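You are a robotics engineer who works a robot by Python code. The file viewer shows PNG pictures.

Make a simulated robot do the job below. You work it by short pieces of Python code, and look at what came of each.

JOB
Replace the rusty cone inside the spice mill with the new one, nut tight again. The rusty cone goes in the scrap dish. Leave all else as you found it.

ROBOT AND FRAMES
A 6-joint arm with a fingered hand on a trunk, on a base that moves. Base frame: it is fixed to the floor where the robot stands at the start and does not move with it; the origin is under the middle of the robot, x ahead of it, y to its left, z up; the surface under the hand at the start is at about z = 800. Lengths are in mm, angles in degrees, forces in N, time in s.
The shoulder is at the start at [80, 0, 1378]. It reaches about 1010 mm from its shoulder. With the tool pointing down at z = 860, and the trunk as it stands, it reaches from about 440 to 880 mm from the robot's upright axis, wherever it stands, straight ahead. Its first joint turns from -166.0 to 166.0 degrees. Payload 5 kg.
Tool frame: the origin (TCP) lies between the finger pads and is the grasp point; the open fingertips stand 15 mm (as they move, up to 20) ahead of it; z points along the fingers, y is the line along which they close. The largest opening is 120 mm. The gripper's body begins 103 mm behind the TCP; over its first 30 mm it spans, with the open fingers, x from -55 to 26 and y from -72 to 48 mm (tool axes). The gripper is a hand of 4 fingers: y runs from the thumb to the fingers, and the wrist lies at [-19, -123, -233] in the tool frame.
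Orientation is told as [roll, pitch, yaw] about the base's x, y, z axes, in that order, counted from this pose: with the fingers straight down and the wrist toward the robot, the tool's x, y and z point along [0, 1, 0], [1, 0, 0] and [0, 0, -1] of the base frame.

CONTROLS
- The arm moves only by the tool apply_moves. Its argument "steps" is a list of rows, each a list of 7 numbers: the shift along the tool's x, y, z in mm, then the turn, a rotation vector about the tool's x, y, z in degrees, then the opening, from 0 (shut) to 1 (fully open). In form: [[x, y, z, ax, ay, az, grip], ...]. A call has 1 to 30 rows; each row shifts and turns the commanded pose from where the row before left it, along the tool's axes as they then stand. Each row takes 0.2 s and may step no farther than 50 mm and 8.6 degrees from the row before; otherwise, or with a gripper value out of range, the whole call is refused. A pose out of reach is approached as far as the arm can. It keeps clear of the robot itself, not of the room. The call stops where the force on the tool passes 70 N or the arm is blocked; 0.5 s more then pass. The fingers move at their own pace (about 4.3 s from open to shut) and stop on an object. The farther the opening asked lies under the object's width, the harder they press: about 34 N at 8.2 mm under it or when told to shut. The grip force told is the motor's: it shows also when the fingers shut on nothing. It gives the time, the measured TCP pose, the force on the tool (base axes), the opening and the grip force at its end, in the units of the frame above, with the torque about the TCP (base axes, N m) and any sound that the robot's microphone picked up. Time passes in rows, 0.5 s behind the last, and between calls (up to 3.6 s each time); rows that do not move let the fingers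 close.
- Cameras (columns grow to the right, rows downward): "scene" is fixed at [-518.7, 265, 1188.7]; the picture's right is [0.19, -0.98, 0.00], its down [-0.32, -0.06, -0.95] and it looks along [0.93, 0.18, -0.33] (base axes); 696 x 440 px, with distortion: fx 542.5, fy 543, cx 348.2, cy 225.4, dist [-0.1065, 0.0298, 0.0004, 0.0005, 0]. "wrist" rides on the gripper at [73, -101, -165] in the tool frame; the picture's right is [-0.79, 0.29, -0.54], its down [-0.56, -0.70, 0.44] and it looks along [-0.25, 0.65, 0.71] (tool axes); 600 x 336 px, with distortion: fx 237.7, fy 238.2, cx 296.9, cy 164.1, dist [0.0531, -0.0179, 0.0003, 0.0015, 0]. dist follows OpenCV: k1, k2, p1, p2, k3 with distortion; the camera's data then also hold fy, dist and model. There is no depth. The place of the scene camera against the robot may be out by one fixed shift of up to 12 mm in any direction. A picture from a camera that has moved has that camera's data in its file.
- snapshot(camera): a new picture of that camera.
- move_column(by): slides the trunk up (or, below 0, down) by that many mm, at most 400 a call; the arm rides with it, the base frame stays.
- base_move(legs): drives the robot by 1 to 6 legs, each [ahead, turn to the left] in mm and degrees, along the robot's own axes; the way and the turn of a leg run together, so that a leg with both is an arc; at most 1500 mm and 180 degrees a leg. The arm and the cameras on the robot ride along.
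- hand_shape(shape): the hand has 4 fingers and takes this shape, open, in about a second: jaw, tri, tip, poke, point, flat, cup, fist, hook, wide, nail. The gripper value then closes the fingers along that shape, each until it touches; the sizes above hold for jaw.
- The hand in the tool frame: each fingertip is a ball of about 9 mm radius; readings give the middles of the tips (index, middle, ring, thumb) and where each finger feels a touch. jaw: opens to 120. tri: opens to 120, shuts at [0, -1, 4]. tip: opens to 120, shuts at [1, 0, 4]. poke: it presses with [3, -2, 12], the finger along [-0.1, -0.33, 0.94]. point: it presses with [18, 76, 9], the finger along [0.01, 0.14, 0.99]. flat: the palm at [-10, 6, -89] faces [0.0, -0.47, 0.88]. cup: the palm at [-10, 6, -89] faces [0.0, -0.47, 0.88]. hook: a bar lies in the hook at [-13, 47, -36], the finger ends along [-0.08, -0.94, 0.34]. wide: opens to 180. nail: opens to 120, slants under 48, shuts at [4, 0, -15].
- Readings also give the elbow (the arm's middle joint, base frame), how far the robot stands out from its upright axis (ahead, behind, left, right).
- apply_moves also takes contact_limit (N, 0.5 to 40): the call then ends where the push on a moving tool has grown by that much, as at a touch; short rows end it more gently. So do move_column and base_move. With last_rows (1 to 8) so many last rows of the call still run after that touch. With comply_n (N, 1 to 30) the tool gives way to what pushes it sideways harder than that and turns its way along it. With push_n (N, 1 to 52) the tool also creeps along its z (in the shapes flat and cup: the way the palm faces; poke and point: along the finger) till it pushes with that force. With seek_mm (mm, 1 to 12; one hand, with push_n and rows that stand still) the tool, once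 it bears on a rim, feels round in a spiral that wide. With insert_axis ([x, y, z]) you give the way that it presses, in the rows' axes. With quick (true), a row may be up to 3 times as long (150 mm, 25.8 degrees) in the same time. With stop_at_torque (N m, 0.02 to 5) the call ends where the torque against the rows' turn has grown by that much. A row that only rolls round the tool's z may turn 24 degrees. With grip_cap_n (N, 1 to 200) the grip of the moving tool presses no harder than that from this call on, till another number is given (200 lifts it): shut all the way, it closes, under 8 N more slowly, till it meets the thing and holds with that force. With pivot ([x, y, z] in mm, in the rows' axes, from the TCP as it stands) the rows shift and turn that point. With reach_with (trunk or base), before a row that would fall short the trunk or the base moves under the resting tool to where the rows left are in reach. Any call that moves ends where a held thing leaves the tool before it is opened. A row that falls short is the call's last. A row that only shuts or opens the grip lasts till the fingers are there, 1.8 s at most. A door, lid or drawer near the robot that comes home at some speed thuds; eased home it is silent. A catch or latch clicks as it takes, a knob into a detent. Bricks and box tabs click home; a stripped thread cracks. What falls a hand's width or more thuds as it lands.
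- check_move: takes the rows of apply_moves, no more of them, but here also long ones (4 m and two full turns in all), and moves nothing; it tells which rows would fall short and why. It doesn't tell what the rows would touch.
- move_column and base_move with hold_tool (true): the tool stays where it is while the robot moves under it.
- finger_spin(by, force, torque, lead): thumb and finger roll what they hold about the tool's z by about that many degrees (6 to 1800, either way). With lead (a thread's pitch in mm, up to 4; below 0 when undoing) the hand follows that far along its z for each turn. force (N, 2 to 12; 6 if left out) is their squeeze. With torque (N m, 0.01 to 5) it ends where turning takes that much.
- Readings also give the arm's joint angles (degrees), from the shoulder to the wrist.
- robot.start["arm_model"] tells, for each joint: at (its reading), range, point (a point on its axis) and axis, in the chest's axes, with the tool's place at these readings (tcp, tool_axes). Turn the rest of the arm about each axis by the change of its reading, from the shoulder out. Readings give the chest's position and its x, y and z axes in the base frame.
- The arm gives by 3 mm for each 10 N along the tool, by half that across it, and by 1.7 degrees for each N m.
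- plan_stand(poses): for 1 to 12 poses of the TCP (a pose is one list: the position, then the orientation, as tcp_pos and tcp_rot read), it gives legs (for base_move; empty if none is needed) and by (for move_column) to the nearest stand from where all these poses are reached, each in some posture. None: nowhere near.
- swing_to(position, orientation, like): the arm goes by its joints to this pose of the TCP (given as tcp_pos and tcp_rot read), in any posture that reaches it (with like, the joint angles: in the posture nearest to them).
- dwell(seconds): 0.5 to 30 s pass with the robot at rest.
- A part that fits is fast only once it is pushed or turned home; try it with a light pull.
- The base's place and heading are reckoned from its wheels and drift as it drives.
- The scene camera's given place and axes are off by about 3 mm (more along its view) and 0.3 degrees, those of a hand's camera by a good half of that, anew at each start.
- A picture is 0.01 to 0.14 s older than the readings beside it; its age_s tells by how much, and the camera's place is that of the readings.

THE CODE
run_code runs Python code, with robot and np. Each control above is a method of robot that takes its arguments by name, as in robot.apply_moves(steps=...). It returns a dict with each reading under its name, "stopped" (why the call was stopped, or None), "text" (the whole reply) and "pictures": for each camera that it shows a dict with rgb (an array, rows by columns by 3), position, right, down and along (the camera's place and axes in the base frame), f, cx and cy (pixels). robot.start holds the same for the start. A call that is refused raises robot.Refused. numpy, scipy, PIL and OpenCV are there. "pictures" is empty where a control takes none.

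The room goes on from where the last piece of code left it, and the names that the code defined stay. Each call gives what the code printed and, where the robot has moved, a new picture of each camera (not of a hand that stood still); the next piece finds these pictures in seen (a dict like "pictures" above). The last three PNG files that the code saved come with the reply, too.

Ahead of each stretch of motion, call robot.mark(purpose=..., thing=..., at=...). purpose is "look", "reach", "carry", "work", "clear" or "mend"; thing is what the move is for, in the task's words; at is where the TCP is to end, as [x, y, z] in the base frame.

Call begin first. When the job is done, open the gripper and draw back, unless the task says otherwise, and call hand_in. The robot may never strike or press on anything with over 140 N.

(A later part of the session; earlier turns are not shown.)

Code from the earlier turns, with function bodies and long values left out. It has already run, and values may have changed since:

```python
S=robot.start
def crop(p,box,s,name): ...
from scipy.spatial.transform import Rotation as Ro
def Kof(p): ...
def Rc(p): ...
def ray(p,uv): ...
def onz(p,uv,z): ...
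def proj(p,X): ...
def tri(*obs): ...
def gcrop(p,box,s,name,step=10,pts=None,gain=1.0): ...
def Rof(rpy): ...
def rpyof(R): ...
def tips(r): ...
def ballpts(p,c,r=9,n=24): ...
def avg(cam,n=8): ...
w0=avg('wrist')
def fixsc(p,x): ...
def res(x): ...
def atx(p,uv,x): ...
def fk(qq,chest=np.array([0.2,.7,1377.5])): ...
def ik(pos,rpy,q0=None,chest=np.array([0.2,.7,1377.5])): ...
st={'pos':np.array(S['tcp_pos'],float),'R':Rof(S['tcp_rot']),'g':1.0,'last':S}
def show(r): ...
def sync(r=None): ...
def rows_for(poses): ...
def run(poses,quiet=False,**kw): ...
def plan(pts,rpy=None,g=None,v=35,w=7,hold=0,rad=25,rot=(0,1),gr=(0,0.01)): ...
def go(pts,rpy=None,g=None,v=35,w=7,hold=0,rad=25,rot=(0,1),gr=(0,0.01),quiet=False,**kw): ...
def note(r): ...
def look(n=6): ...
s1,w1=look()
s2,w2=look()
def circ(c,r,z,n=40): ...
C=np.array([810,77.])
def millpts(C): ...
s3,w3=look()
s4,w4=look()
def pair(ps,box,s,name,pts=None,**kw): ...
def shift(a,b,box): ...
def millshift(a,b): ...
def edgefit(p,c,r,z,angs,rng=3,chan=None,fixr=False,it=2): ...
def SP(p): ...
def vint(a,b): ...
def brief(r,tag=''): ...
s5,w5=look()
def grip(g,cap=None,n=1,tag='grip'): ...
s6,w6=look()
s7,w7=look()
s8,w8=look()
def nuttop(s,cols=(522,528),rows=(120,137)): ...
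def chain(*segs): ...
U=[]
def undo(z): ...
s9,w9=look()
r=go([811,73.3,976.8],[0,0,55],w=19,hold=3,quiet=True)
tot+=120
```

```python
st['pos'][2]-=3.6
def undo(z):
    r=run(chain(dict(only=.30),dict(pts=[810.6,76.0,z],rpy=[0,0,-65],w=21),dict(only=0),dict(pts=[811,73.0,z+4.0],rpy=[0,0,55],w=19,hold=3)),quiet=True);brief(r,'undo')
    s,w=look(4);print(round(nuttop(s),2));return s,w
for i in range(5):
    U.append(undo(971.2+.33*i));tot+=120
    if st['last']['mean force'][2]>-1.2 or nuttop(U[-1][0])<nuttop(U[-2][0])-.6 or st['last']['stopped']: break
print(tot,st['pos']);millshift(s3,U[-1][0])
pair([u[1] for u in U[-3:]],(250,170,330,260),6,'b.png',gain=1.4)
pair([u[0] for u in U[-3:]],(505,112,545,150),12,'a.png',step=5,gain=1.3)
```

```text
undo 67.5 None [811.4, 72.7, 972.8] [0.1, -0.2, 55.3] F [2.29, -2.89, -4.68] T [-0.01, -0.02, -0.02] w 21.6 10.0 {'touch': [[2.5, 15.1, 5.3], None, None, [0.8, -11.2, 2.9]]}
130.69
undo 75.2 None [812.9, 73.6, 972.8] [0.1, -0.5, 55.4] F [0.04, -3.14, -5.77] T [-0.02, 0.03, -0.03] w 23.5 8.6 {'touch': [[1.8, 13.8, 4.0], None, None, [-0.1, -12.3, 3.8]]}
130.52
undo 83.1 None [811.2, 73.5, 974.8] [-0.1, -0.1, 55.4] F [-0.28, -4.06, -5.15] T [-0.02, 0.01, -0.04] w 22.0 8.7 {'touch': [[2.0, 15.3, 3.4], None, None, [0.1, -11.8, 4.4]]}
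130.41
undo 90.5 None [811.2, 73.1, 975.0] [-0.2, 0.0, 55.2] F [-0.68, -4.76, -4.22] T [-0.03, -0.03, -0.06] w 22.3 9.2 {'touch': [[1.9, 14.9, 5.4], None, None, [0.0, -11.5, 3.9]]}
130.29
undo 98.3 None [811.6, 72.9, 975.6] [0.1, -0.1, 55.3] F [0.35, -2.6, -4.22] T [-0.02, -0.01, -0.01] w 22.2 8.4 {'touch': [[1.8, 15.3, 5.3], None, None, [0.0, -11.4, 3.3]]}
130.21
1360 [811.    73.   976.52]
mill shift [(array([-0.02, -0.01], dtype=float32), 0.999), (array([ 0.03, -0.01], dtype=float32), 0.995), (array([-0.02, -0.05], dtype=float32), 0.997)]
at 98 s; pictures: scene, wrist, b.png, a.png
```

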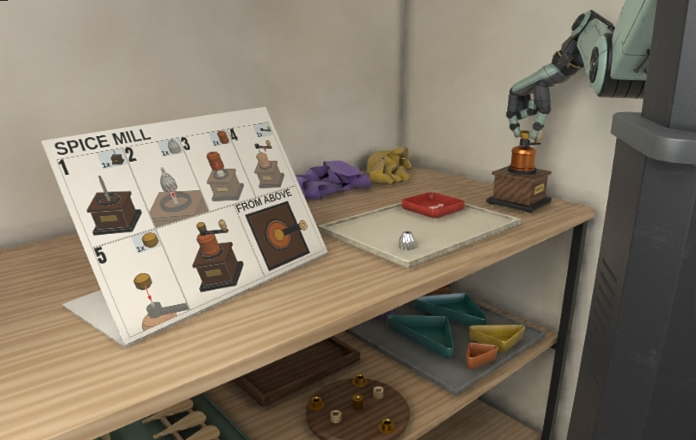

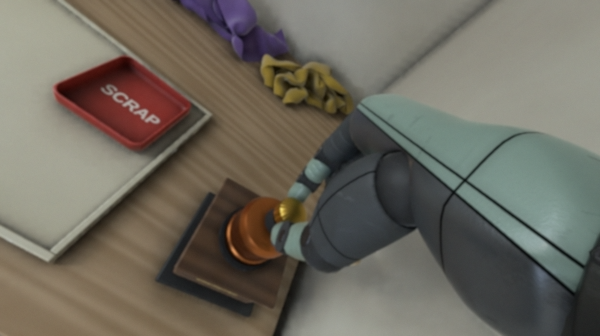

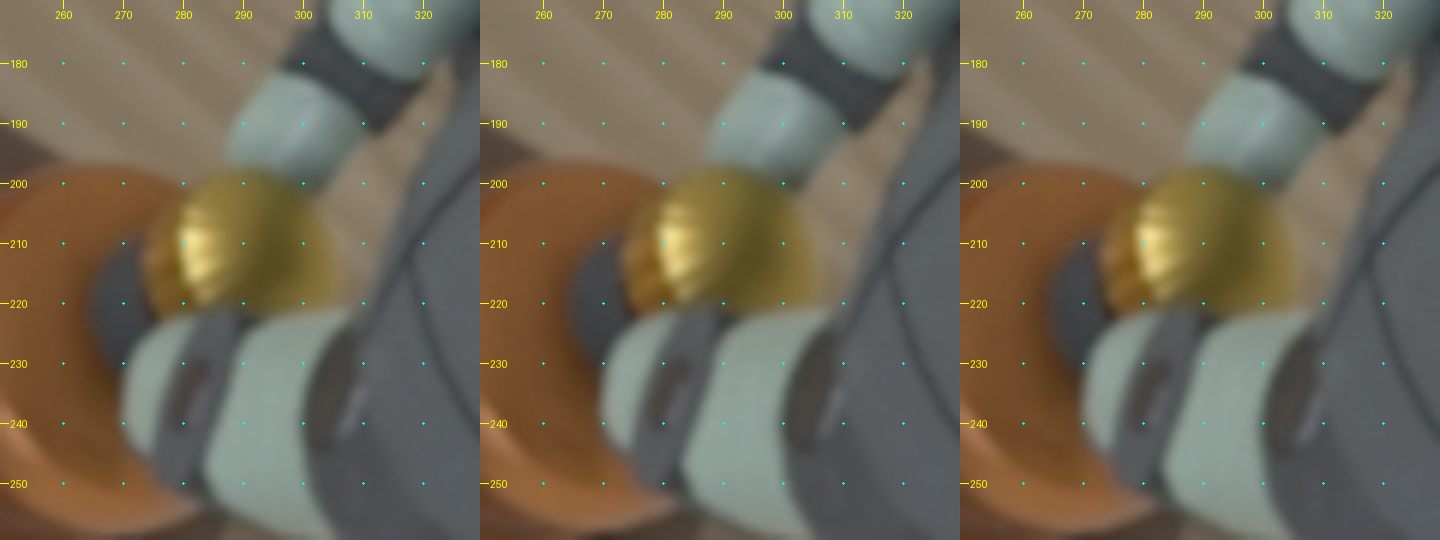

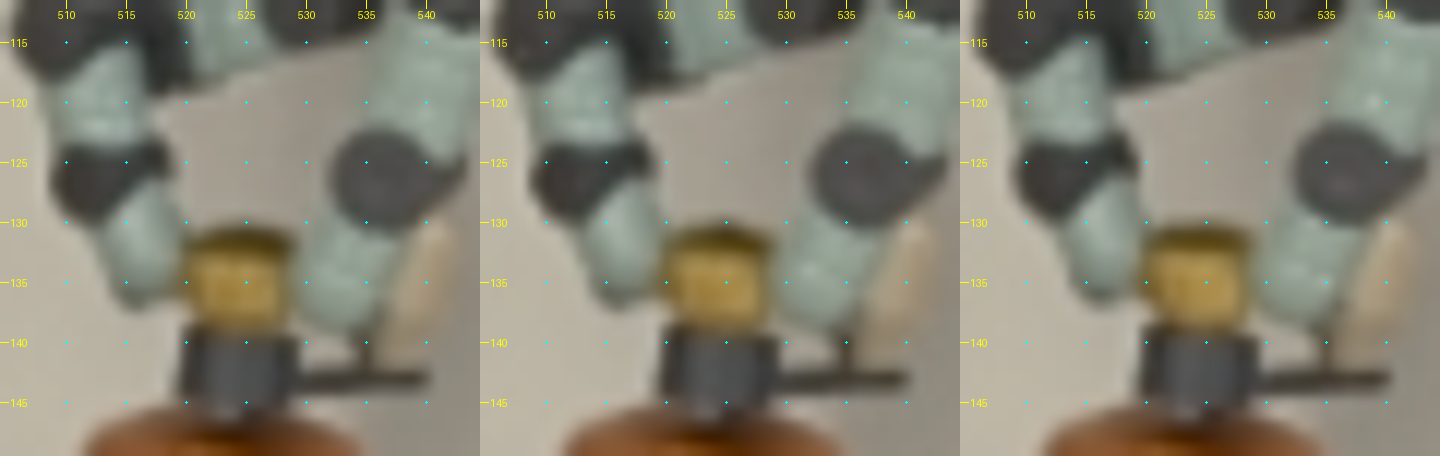

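```python
def undo(z):
    r=run(chain(dict(only=.30),dict(pts=[810.6,76.0,z],rpy=[0,0,-65],w=21),dict(only=0),dict(pts=[811,72.5,z+4.0],rpy=[0,0,55],w=19,hold=3)),quiet=True);brief(r,'undo')
    s,w=look(4);print(round(nuttop(s),2));return s,w
for i in range(5,12):
    U.append(undo(971.2+.33*i));tot+=120
    if st['last']['stopped'] or st['last']['mean force'][2]>-1.2 or nuttop(U[-1][0])<nuttop(U[-2][0])-.6: break
print(tot,st['pos']);millshift(s3,U[-1][0])
pair([u[1] for u in U[-3:]],(250,170,330,260),6,'b.png',gain=1.4)
pair([u[0] for u in U[-3:]],(505,112,545,150),12,'a.png',step=5,gain=1.3)
```

```text
undo 106.2 None [811.9, 75.8, 979.3] [-0.4, -0.1, 54.9] F [-0.53, 0.12, -0.81] T [-0.02, -0.01, 0.03] w 21.3 8.6 {'touch': [[1.5, 16.9, 5.4], None, None, [0.3, -10.1, 3.5]]}
128.57
1480 [811.    72.5  976.85]
mill shift [(array([-0.04,  0.02], dtype=float32), 1.0), (array([0.01, 0.03], dtype=float32), 0.999), (array([-0.06,  0.01], dtype=float32), 0.997)]
at 106 s; pictures: scene, wrist, b.png, a.png
```

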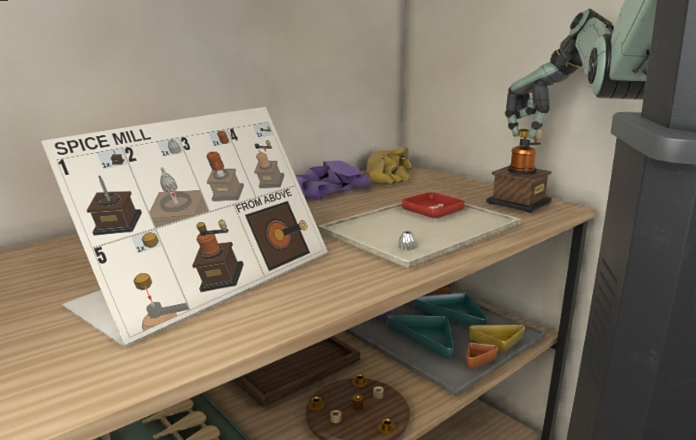

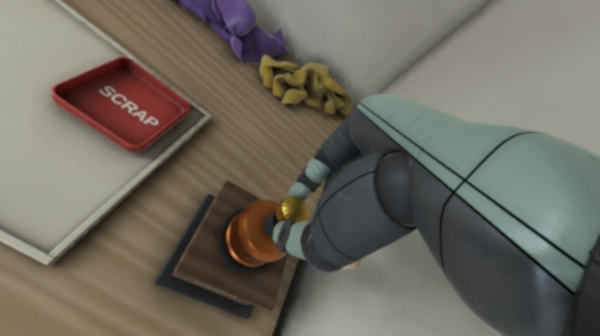

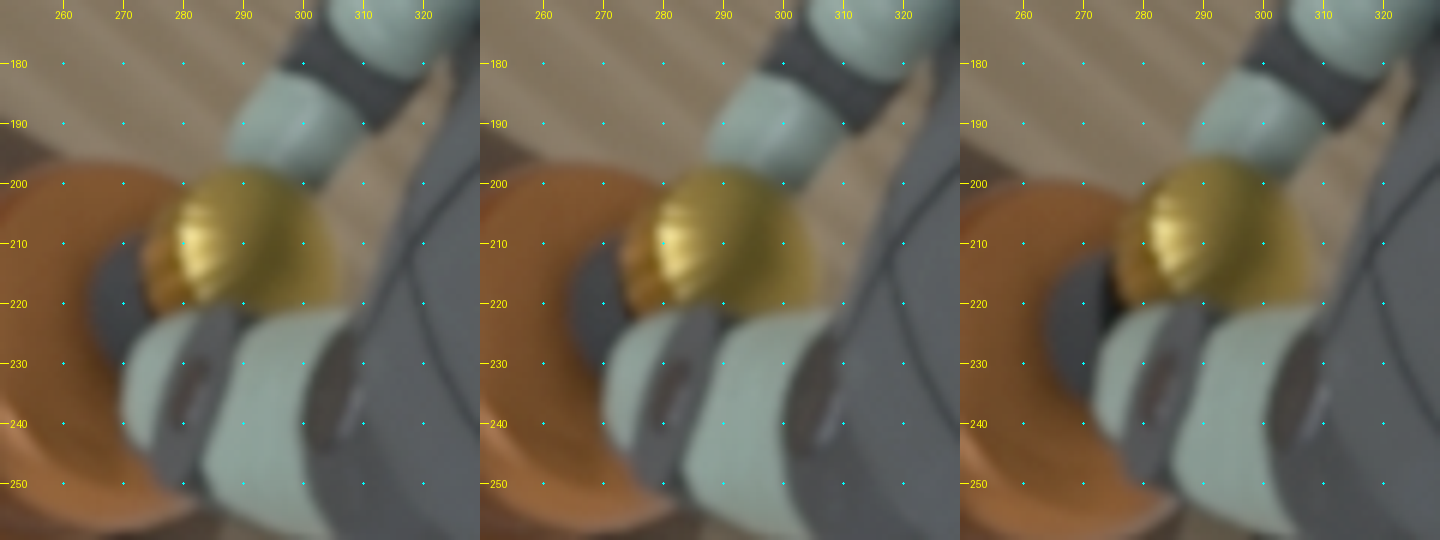

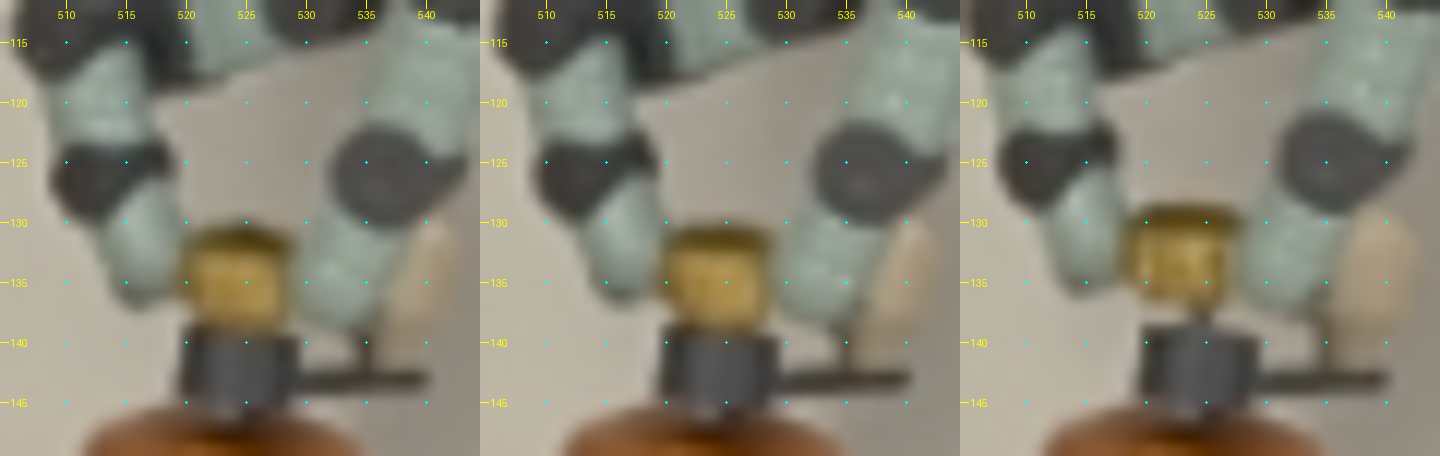

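```python
robot.mark(purpose='carry',thing='nut, to the tray',at=[652,166,818])
r=go([[811,72.5,1003],[790,84,1008]],v=18,rad=15);print(fk(r['joint angles'])[0])
s10,w10=look()
pair([w10],(230,170,330,280),10,'b.png',gain=1.5,step=5)
pair([s10],(500,100,550,160),16,'a.png',step=5,gain=1.3)
```

```text
{'stopped': None, 't': 107.7, 'tcp_pos': [790.7, 86.1, 1010.4], 'tcp_rot': [-0.1, 0.2, 55.2], 'force': [0.2, 0.1, -1.1], 'torque': [-0.02, 0.05, -0.02], 'grip_width': 21.3, 'finger_force': 8.7, 'fingertips': [[0.6, 22.9, 4.7], [-11.4, -2.6, -68.8], [-33.0, -4.4, -77.9], [0.1, -16.8, 3.4]]}
   {'touch': [[0.8, 16.1, 4.8], None, None, [-0.2, -10.5, 3.3]], "joints allow a turn about the tool's z of": [150.0, -30.0]}
   cmd [ 790.   84. 1008.] [ 0.  0. 55.]
[ 790.04   86.61 1009.13]
at 108 s; pictures: scene, wrist, b.png, a.png
```

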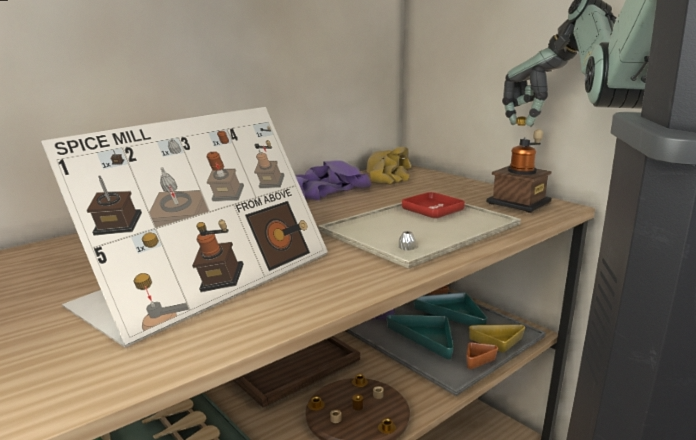

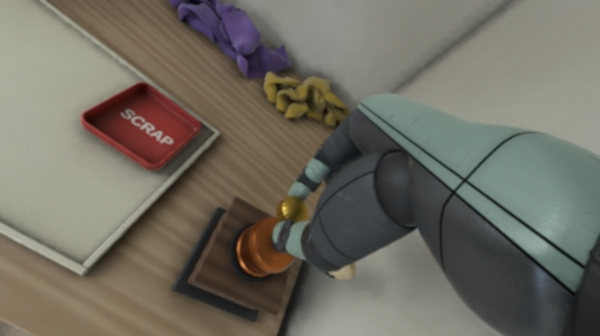

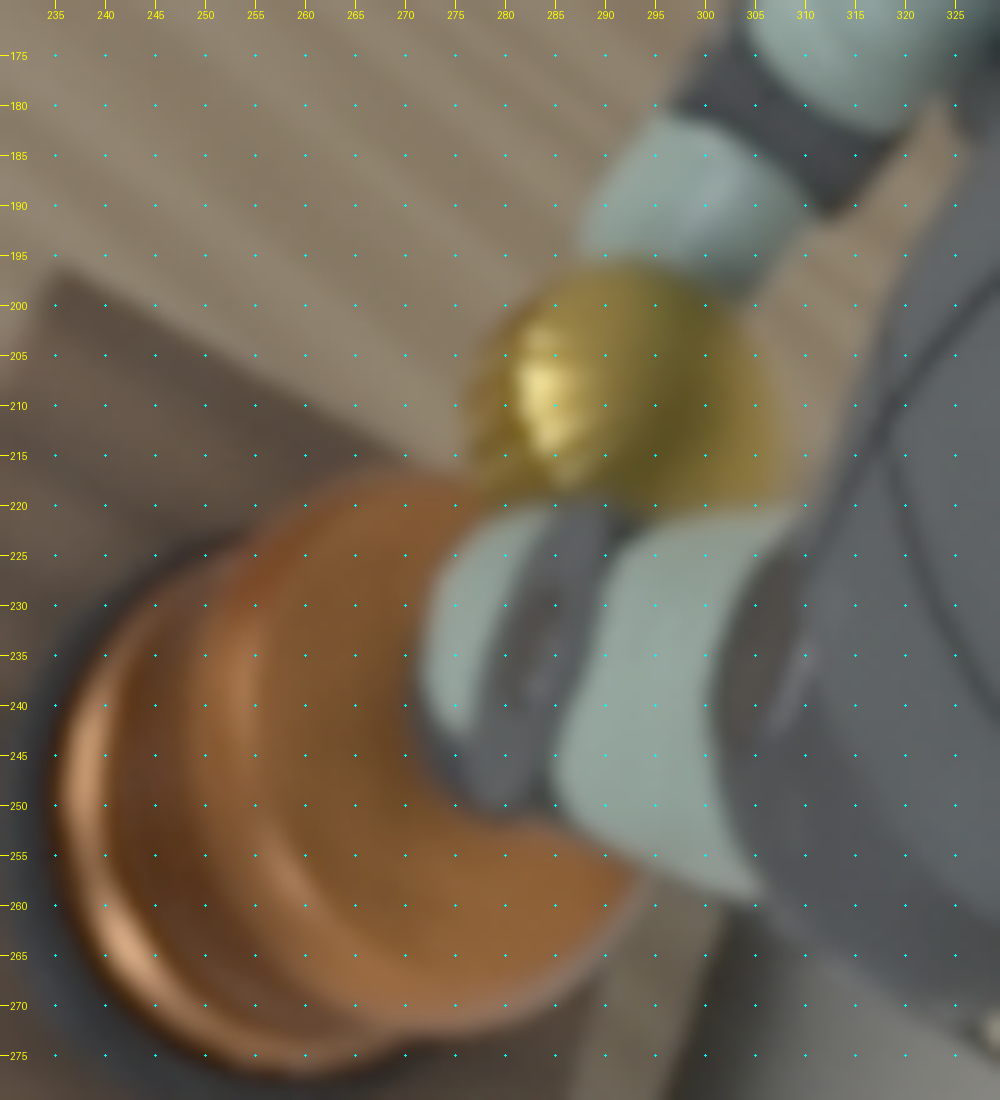

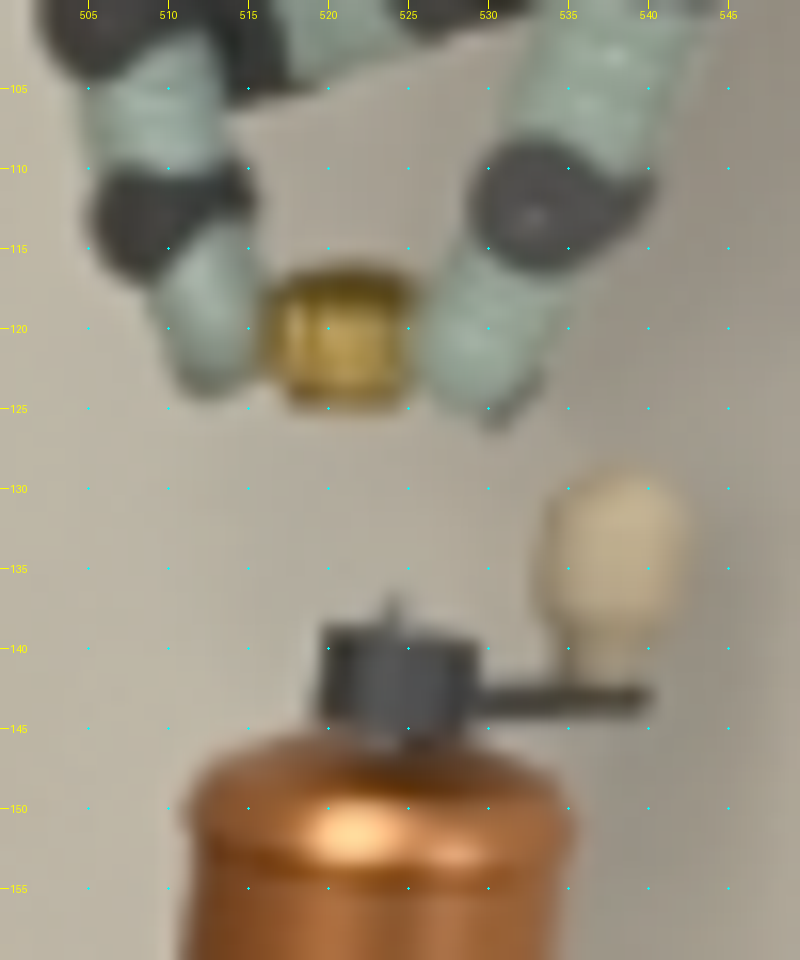

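```python
WS=[w0,w1,w2,w3,w4,w5,w6,w7,w8,w9,w10]+[u[1] for u in U]
offs=np.array([Rof(w['r']['tcp_rot']).T@(w['position']-w['r']['tcp_pos']) for w in WS]);CAMP=offs.mean(0);print(CAMP,offs.std(0))
CAMR=Ro.from_matrix([Rc(w)@Rof(w['r']['tcp_rot']) for w in WS]).mean().as_matrix()
def campose(w):
    R=CAMR.T@Rc(w);return w['position']-R@CAMP,R
d1=np.array([fk(w['r']['joint angles'],np.array(w['r']['chest position']))[0]-w['r']['tcp_pos'] for w in WS]);d2=np.array([fk(w['r']['joint angles'],np.array(w['r']['chest position']))[0]-campose(w)[0] for w in WS])
print(d1.mean(0),d1.std(0),d2.std(0),(d1-d2).std(0))
def est(w): return .5*campose(w)[0]+.5*np.array(w['r']['tcp_pos'])
print(est(w10),campose(w10)[0])
st['pos']=est(w10)
r=go([[700,140,975],[652,166,880],[652,166,832]],[0,0,55],v=42,rad=60)
s11,w11=look();print(est(w11))
pair([w11],(230,170,330,280),7,'b.png',gain=1.2,step=5)
u=proj(s11,[652,166,820]).astype(int)
pair([s11],(u[0]-30,u[1]-25,u[0]+30,u[1]+25),16,'a.png',step=5,gain=1.1,pts=[proj(s11,circ([652,166],13,803))])
```

```text
[  72.55 -101.76 -163.47] [0.9  0.59 0.76]
[-0.05 -0.1   0.32] [0.74 1.01 1.19] [0.72 1.01 0.85] [1.   0.66 0.9 ]
[ 789.82   86.59 1009.63] [ 788.94   87.09 1008.86]
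{'stopped': None, 't': 110.0, 'tcp_pos': [650.5, 166.1, 832.4], 'tcp_rot': [0.1, -0.1, 55.3], 'force': [0.1, -0.4, -0.2], 'torque': [-0.01, -0.01, -0.02], 'grip_width': 20.8, 'finger_force': 8.8, 'fingertips': [[0.4, 22.7, 4.7], [-11.4, -2.6, -68.8], [-33.0, -4.4, -77.9], [0.7, -17.8, 3.4]]}
   {'touch': [[1.4, 15.8, 4.9], None, None, [0.5, -10.1, 3.3]], "joints allow a turn about the tool's z of": [180.0, -80.0]}
   cmd [652. 166. 832.] [ 0.  0. 55.]
[650.53 166.53 832.13]
at 110 s; pictures: scene, wrist, b.png, a.png
```

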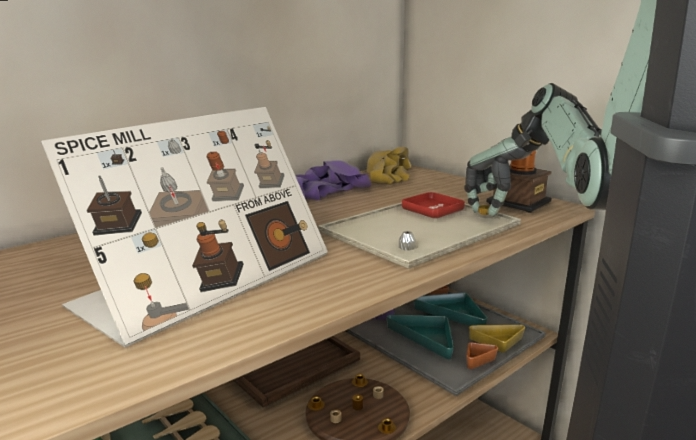

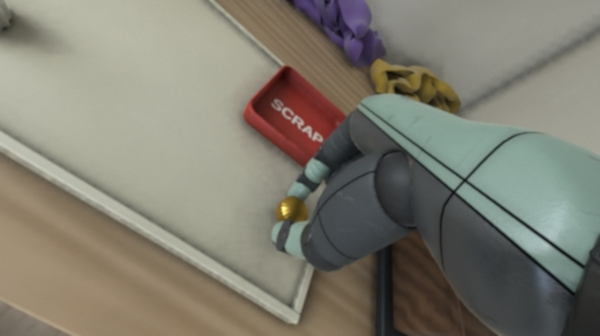

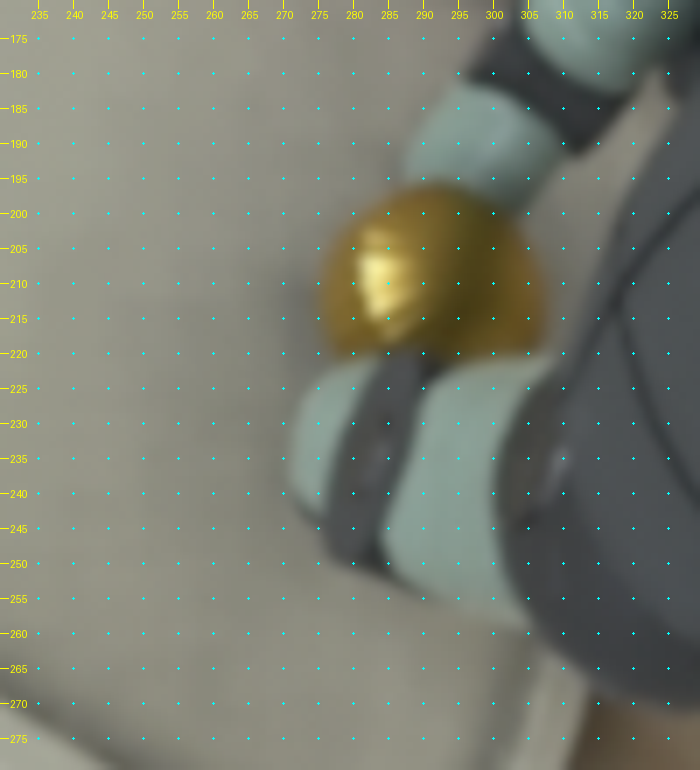

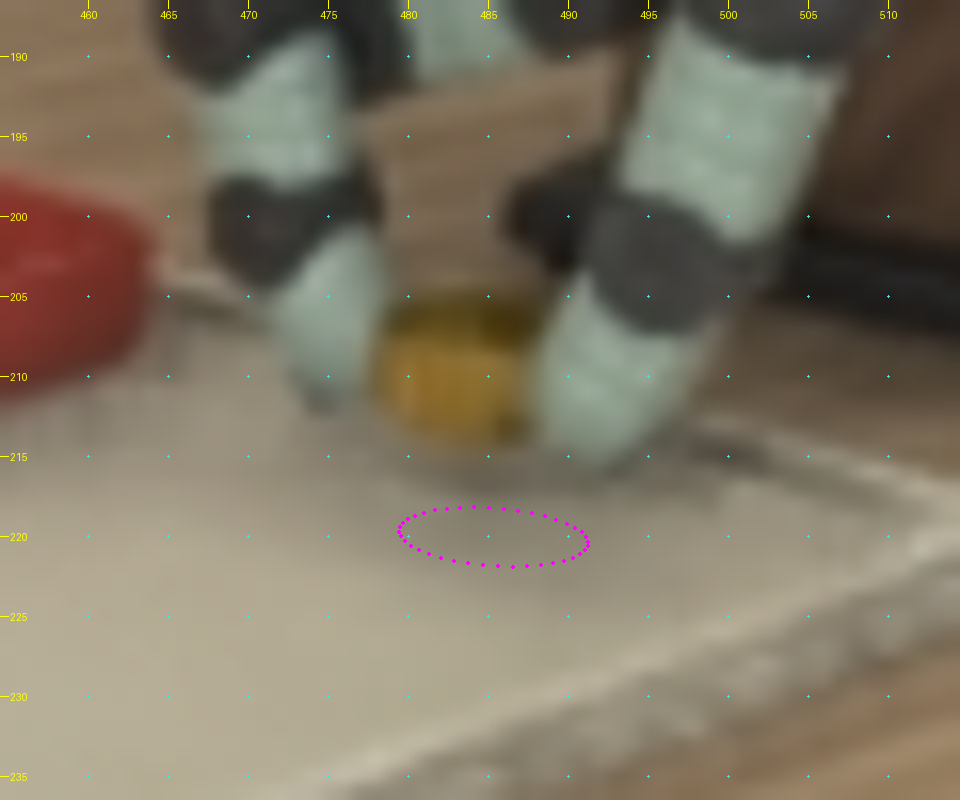

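```python
def down(z,lim=3,v=3,tag='down',xy=None,**kw):
    p0=st['pos'].copy();R=st['R'].copy();tg=np.r_[p0[:2] if xy is None else xy,z]
    n=max(1,int(np.ceil(np.linalg.norm(tg-p0)/v)))
    r=run([(p0+(tg-p0)*(i+1)/n,R,st['g']) for i in range(n)],quiet=True,contact_limit=lim,**kw)
    if r['stopped']:
        f=(r['tcp_pos'][2]-p0[2])/(tg[2]-p0[2]);st['pos']=p0+(tg-p0)*f;st['R']=R
    brief(r,tag);return r
def brief(r,tag=''): print(tag,r['t'],(r['stopped'] or '')[:70],r['tcp_pos'],r['tcp_rot'],'F',r.get('mean force',r['force']),'T',r['torque'],'w',r['grip_width'],r['finger_force'],{k:r[k] for k in r if k not in S and k not in('mean force',"joints allow a turn about the tool's z of") and not k.startswith('stopped')})
r=down(808,lim=2.5,v=2.5)
s12,w12=look();print(est(w12))
pair([w11,w12],(250,170,330,270),7,'b.png',gain=1.2,step=5)
pair([s12],(u[0]-30,u[1]-25,u[0]+30,u[1]+25),16,'a.png',step=5,gain=1.1)
```

```text
down 111.7 stopped in row 6: the force on the tool changed by as much as was aske [651.9, 164.6, 824.0] [0.1, -0.2, 55.3] F [-0.1, -0.5, 0.2] T [0.0, -0.02, 0.0] w 20.6 8.5 {'touch': [[1.7, 17.6, 6.2], None, None, [0.2, -10.0, 4.7]]}
[652.55 164.76 823.92]
at 112 s; pictures: scene, wrist, b.png, a.png
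```

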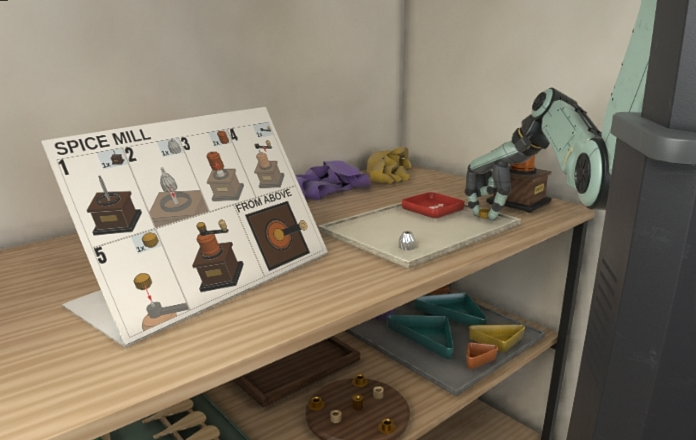

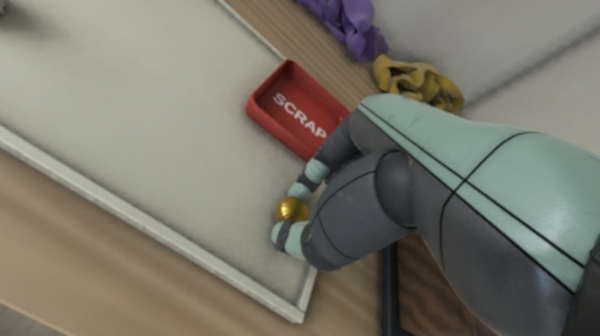

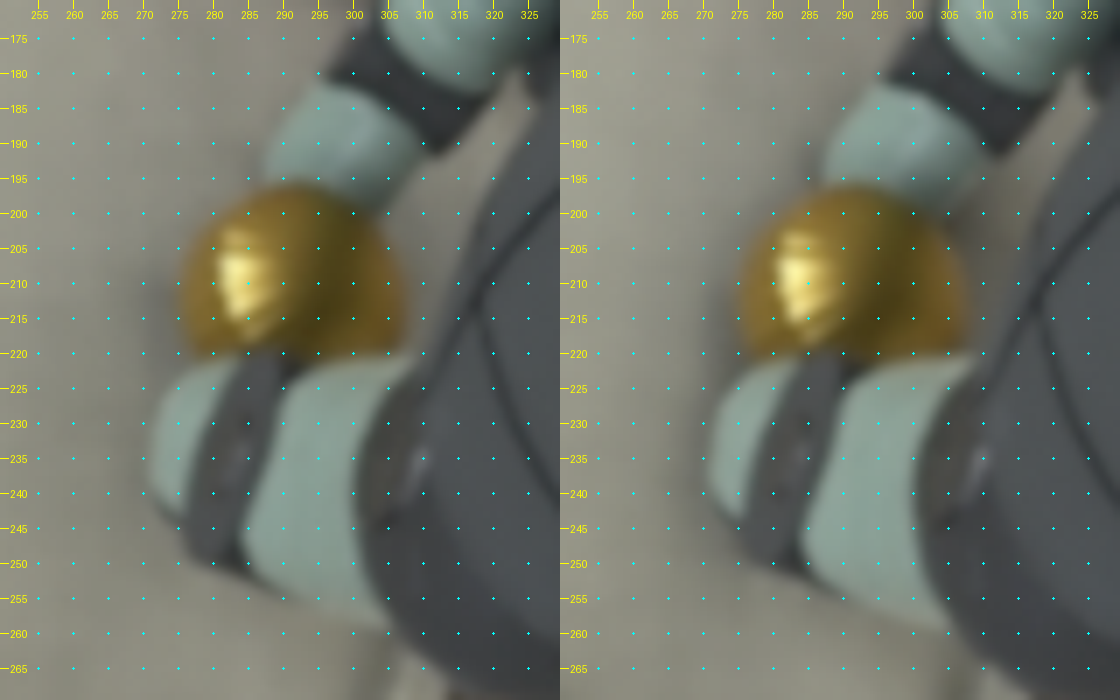

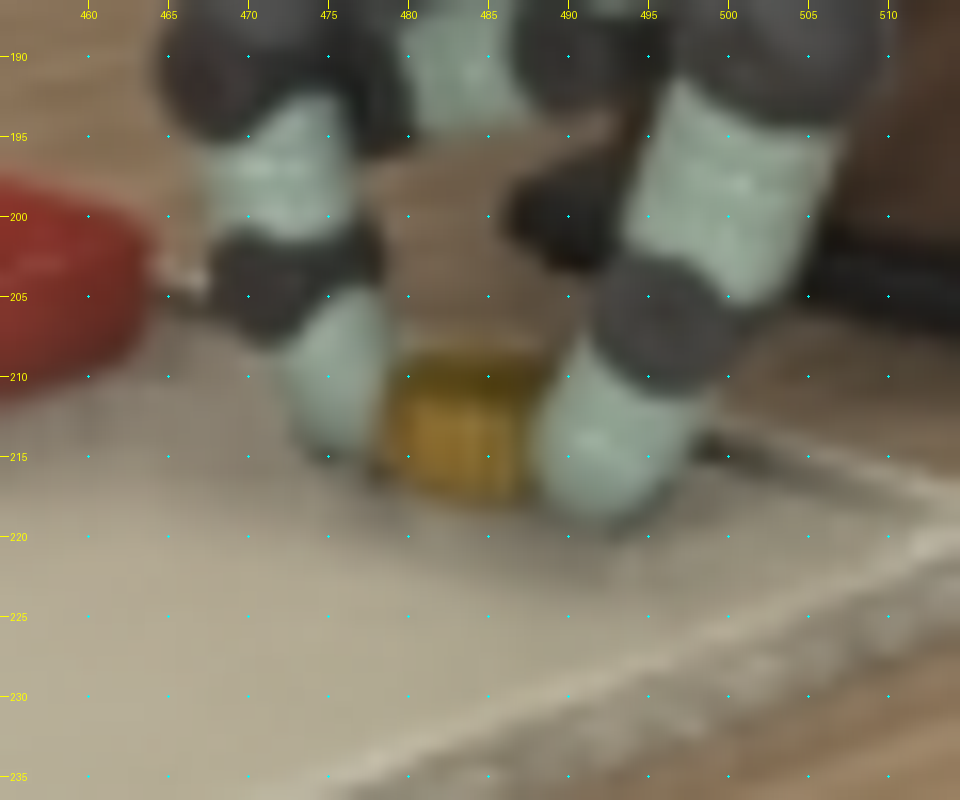

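```python
print('tray corner',tri((s12,(520,219.3)),(w12,(303,320.5))))
robot.mark(purpose='clear',thing='nut',at=[652,166,850])
r=grip(.33)
s13,w13=look();NUTP=est(w13);print(NUTP)
robot.mark(purpose='reach',thing='crank',at=[811.5,73,957])
r=go([[652,166,900],[730,122,1000],[811,73,1012],[811.5,72.5,990]],[0,0,57],v=42,rad=50)
s14,w14=look();print(est(w14))
pair([w13,w14],(230,170,330,280),8,'b.png',gain=1.5,step=5)
pair([s14],(500,100,550,160),16,'a.png',step=5,gain=1.3)
```

```text
tray corner (array([649.79,  89.99, 809.81]), [0.9, 0.9])
grip 113.4  [652.1, 164.7, 824.0] [0.1, -0.2, 55.3] F [-0.12, -0.08, 0.39] T [0.02, -0.02, -0.01] w 39.1 0.1 {}
[652.78 164.9  823.83]
{'stopped': None, 't': 115.9, 'tcp_pos': [810.8, 71.0, 988.8], 'tcp_rot': [0.2, 0.0, 56.9], 'force': [-0.6, -0.2, 0.4], 'torque': [0.0, -0.01, -0.03], 'grip_width': 38.9, 'finger_force': 0.1, 'fingertips': [[0.3, 28.9, 5.7], [-10.8, -5.2, -54.6], [-33.2, -8.5, -64.5], [-0.3, -29.8, 3.6]]}
   {"joints allow a turn about the tool's z of": [140.0, -20.0]}
   cmd [811.5  72.5 990. ] [ 0.  0. 57.]
[811.43  70.93 989.52]
at 116 s; pictures: scene, wrist, b.png, a.png
```

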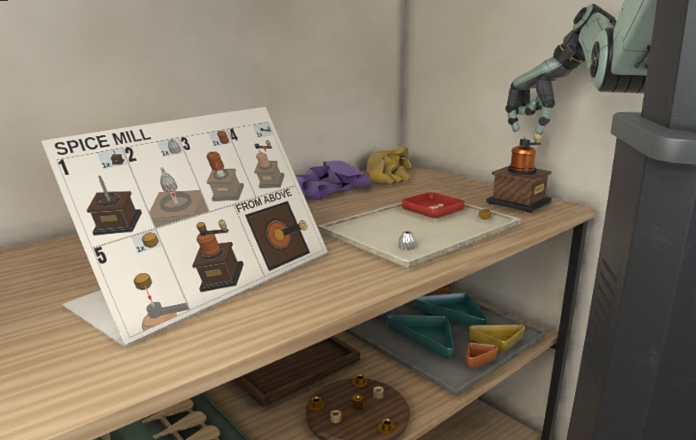

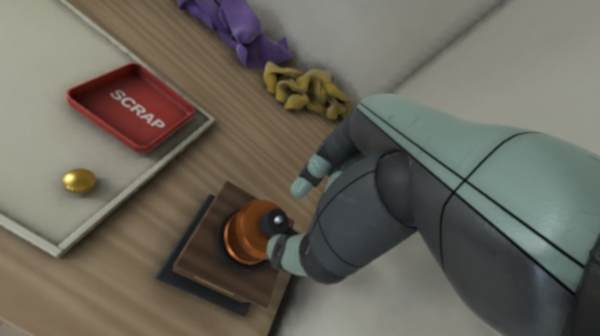

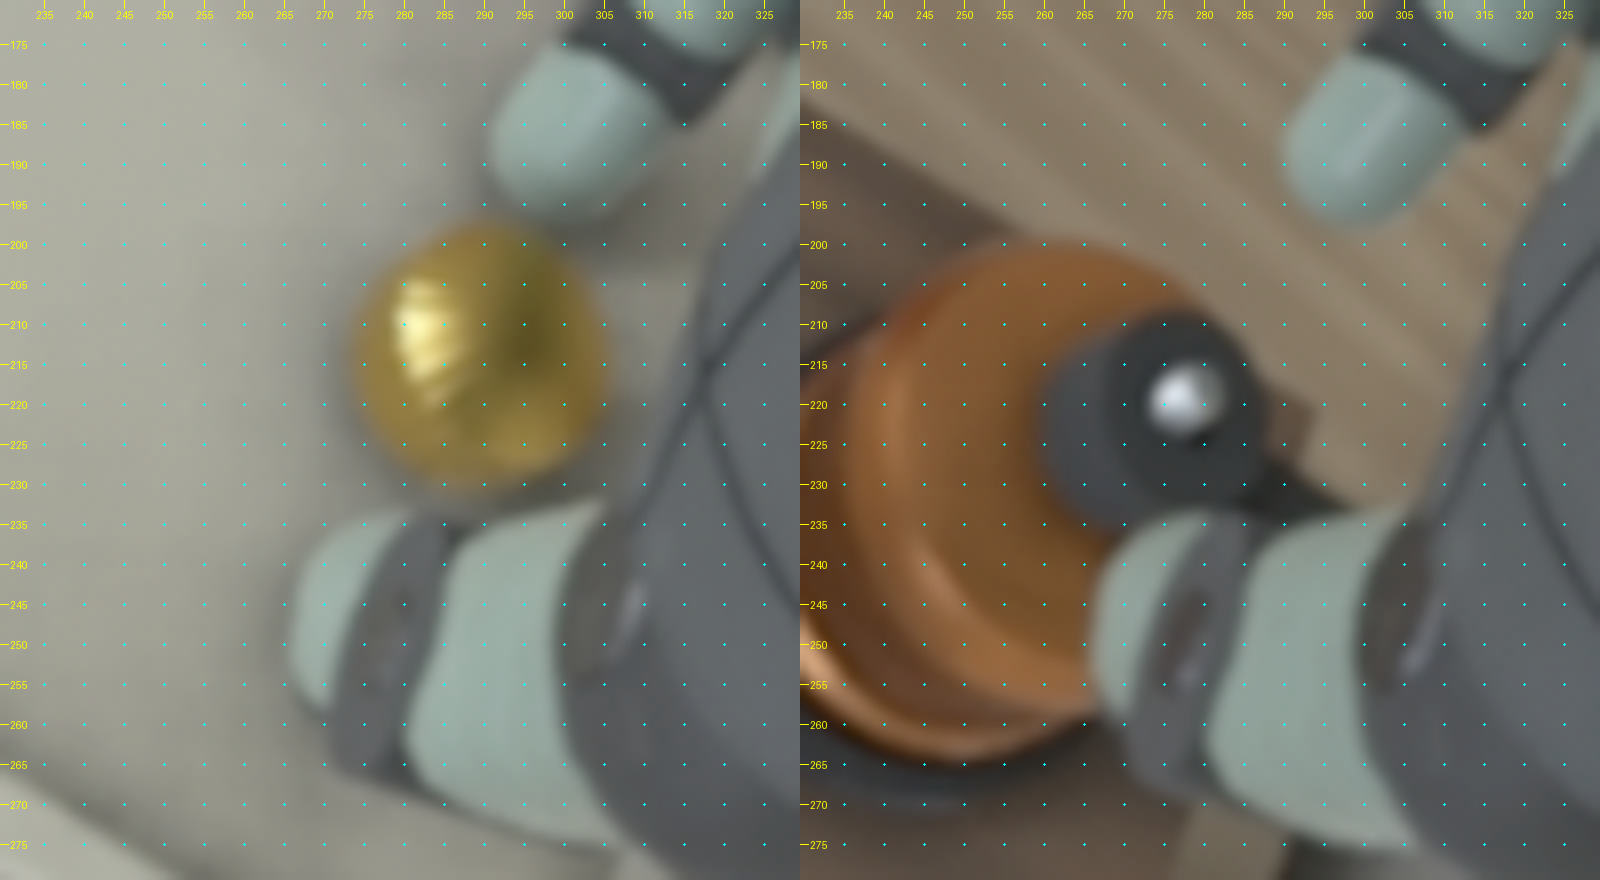

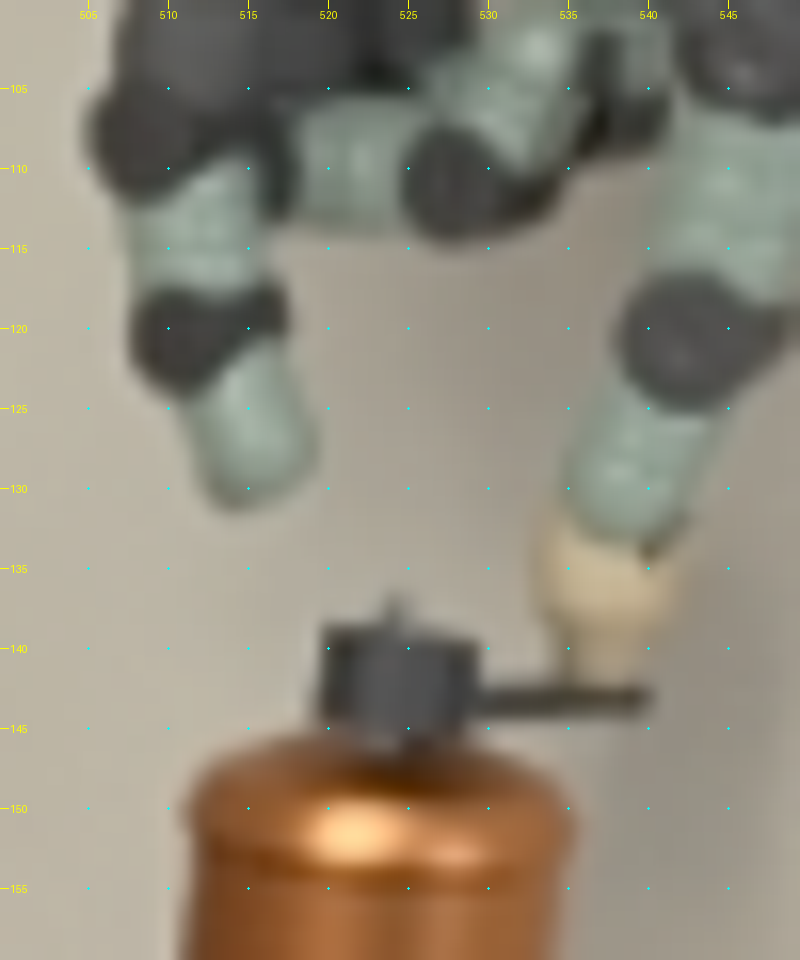

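```python
print('tip',tri((s14,(524,136.6)),(w14,(279.5,218.3))),'hub',tri((s14,(524.6,139.2)),(w14,(277.6,221))))
print('ring',edgefit(w14,C,32.5,880,range(140,255,6),chan=[1,0,-.6],fixr=True,rng=4),campose(w14)[0])
print('hub',edgefit(w14,[812,75],12,959,list(range(10,110,6)),chan=[1,0,0],rng=4))
TC=dict(w0);TC['position']=CAMP;TC['right'],TC['down'],TC['along']=CAMR
def tool(w):
    q=dict(w);q['position']=CAMP;q['right'],q['down'],q['along']=CAMR;return q
print('nut in hand',onz(TC,(295,210),-3))
```

```text
tip (array([810.36,  76.14, 965.73]), [2.0, 2.0]) hub (array([811.33,  74.66, 959.61]), [1.4, 1.4])
ring (array([809.96,  74.16]), 32.5, 0.42, 20) [812.06  70.86 990.24]
hub (array([811.93,  75.48]), np.float64(10.49), 0.13, 17)
nut in hand [ 1.94  1.33 -3.  ]
at 116 s; pictures: none, as the robot has not moved
```

```python
st['pos']=np.array([811.4,71.2,989.6])
r=go([812.2,73.6,957],g=.29,v=14,quiet=True);brief(r,'at hub')
s15,w15=look();print(est(w15))
r=grip(0,14);print(r['fingertips'])
s16,w16=look();print(est(w16))
pair([w15,w16],(230,170,330,280),8,'b.png',gain=1.5,step=5)
pair([s15,s16],(500,110,550,160),14,'a.png',step=5,gain=1.3)
```

```text
at hub 117.2  [814.3, 74.4, 956.6] [0.1, 0.0, 56.9] F [-0.1, 0.3, 0.0] T [0.01, 0.01, 0.02] w 35.0 0.1 {}
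[814.4   74.76 956.93]
grip 118.9  [814.3, 73.9, 956.7] [0.1, -0.1, 56.8] F [-0.27, -0.33, 0.04] T [-0.01, -0.02, -0.03] w 20.0 13.6 {'touch': [[1.2, 11.2, 3.9], None, None, [1.4, -12.6, 2.9]]}
[[2.3, 16.4, 4.4], [-10.3, -4.0, -64.1], [-33.6, -7.3, -72.3], [0.1, -19.7, 3.1]]
[814.25  74.29 956.94]
at 119 s; pictures: scene, wrist, b.png, a.png
```

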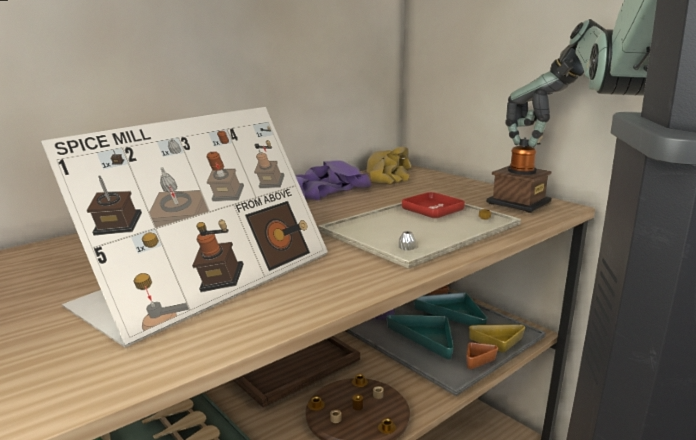

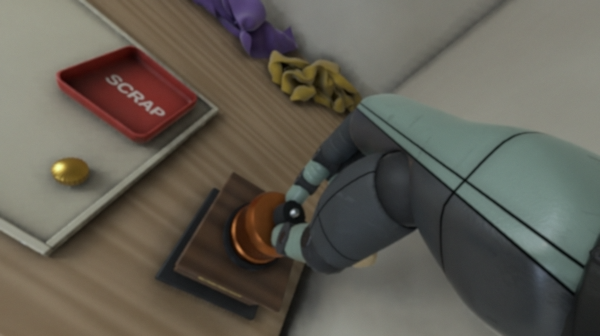

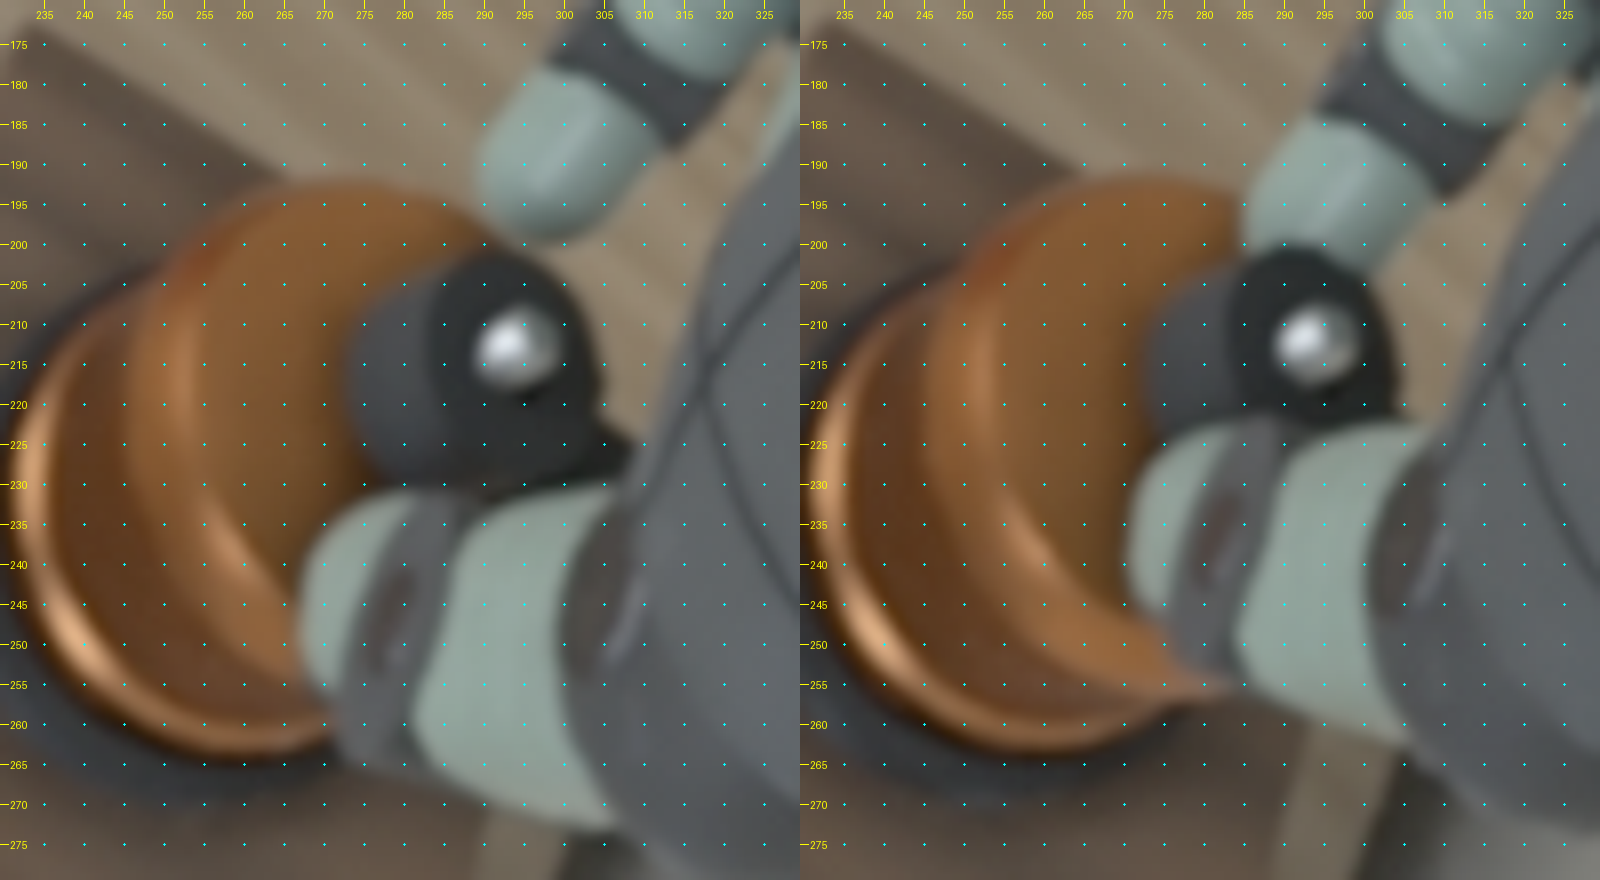

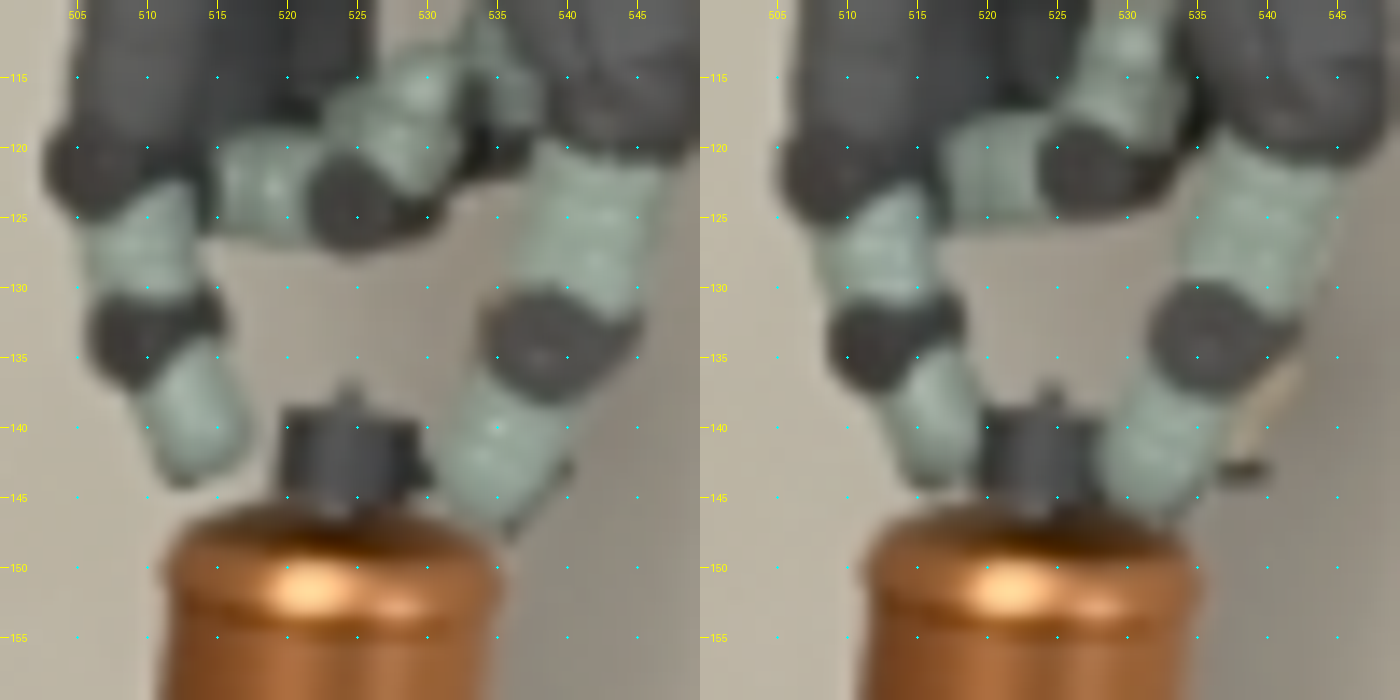

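```python
def tilt(yaw,ay,ax=0): return rpyof(Rof([0,0,yaw])@Ro.from_rotvec([ax,ay,0],degrees=True).as_matrix())
robot.mark(purpose='carry',thing='crank, to the tray',at=[553,242,822])
r=go([812.2,73.6,992],tilt(57,-4),v=5,rot=(0,.25),quiet=True,contact_limit=6);brief(r,'lift');print(r['fingertips'])
s17,w17=look();print(est(w17))
pair([w16,w17],(230,170,390,290),5,'b.png',gain=1.5,step=10)
pair([s16,s17],(500,100,550,160),14,'a.png',step=5,gain=1.3)
```

```text
lift 121.0  [813.1, 73.5, 993.0] [-4.1, 0.0, 57.2] F [0.2, 0.4, -0.3] T [0.01, 0.04, 0.0] w 20.0 14.5 {'touch': [[0.8, 12.0, 4.3], None, None, [0.3, -12.2, 2.7]]}
[[2.2, 18.0, 4.3], [-11.0, -2.9, -68.9], [-33.5, -5.3, -77.2], [0.1, -19.7, 3.1]]
[802.23  77.6  985.98]
at 121 s; pictures: scene, wrist, b.png, a.png
```

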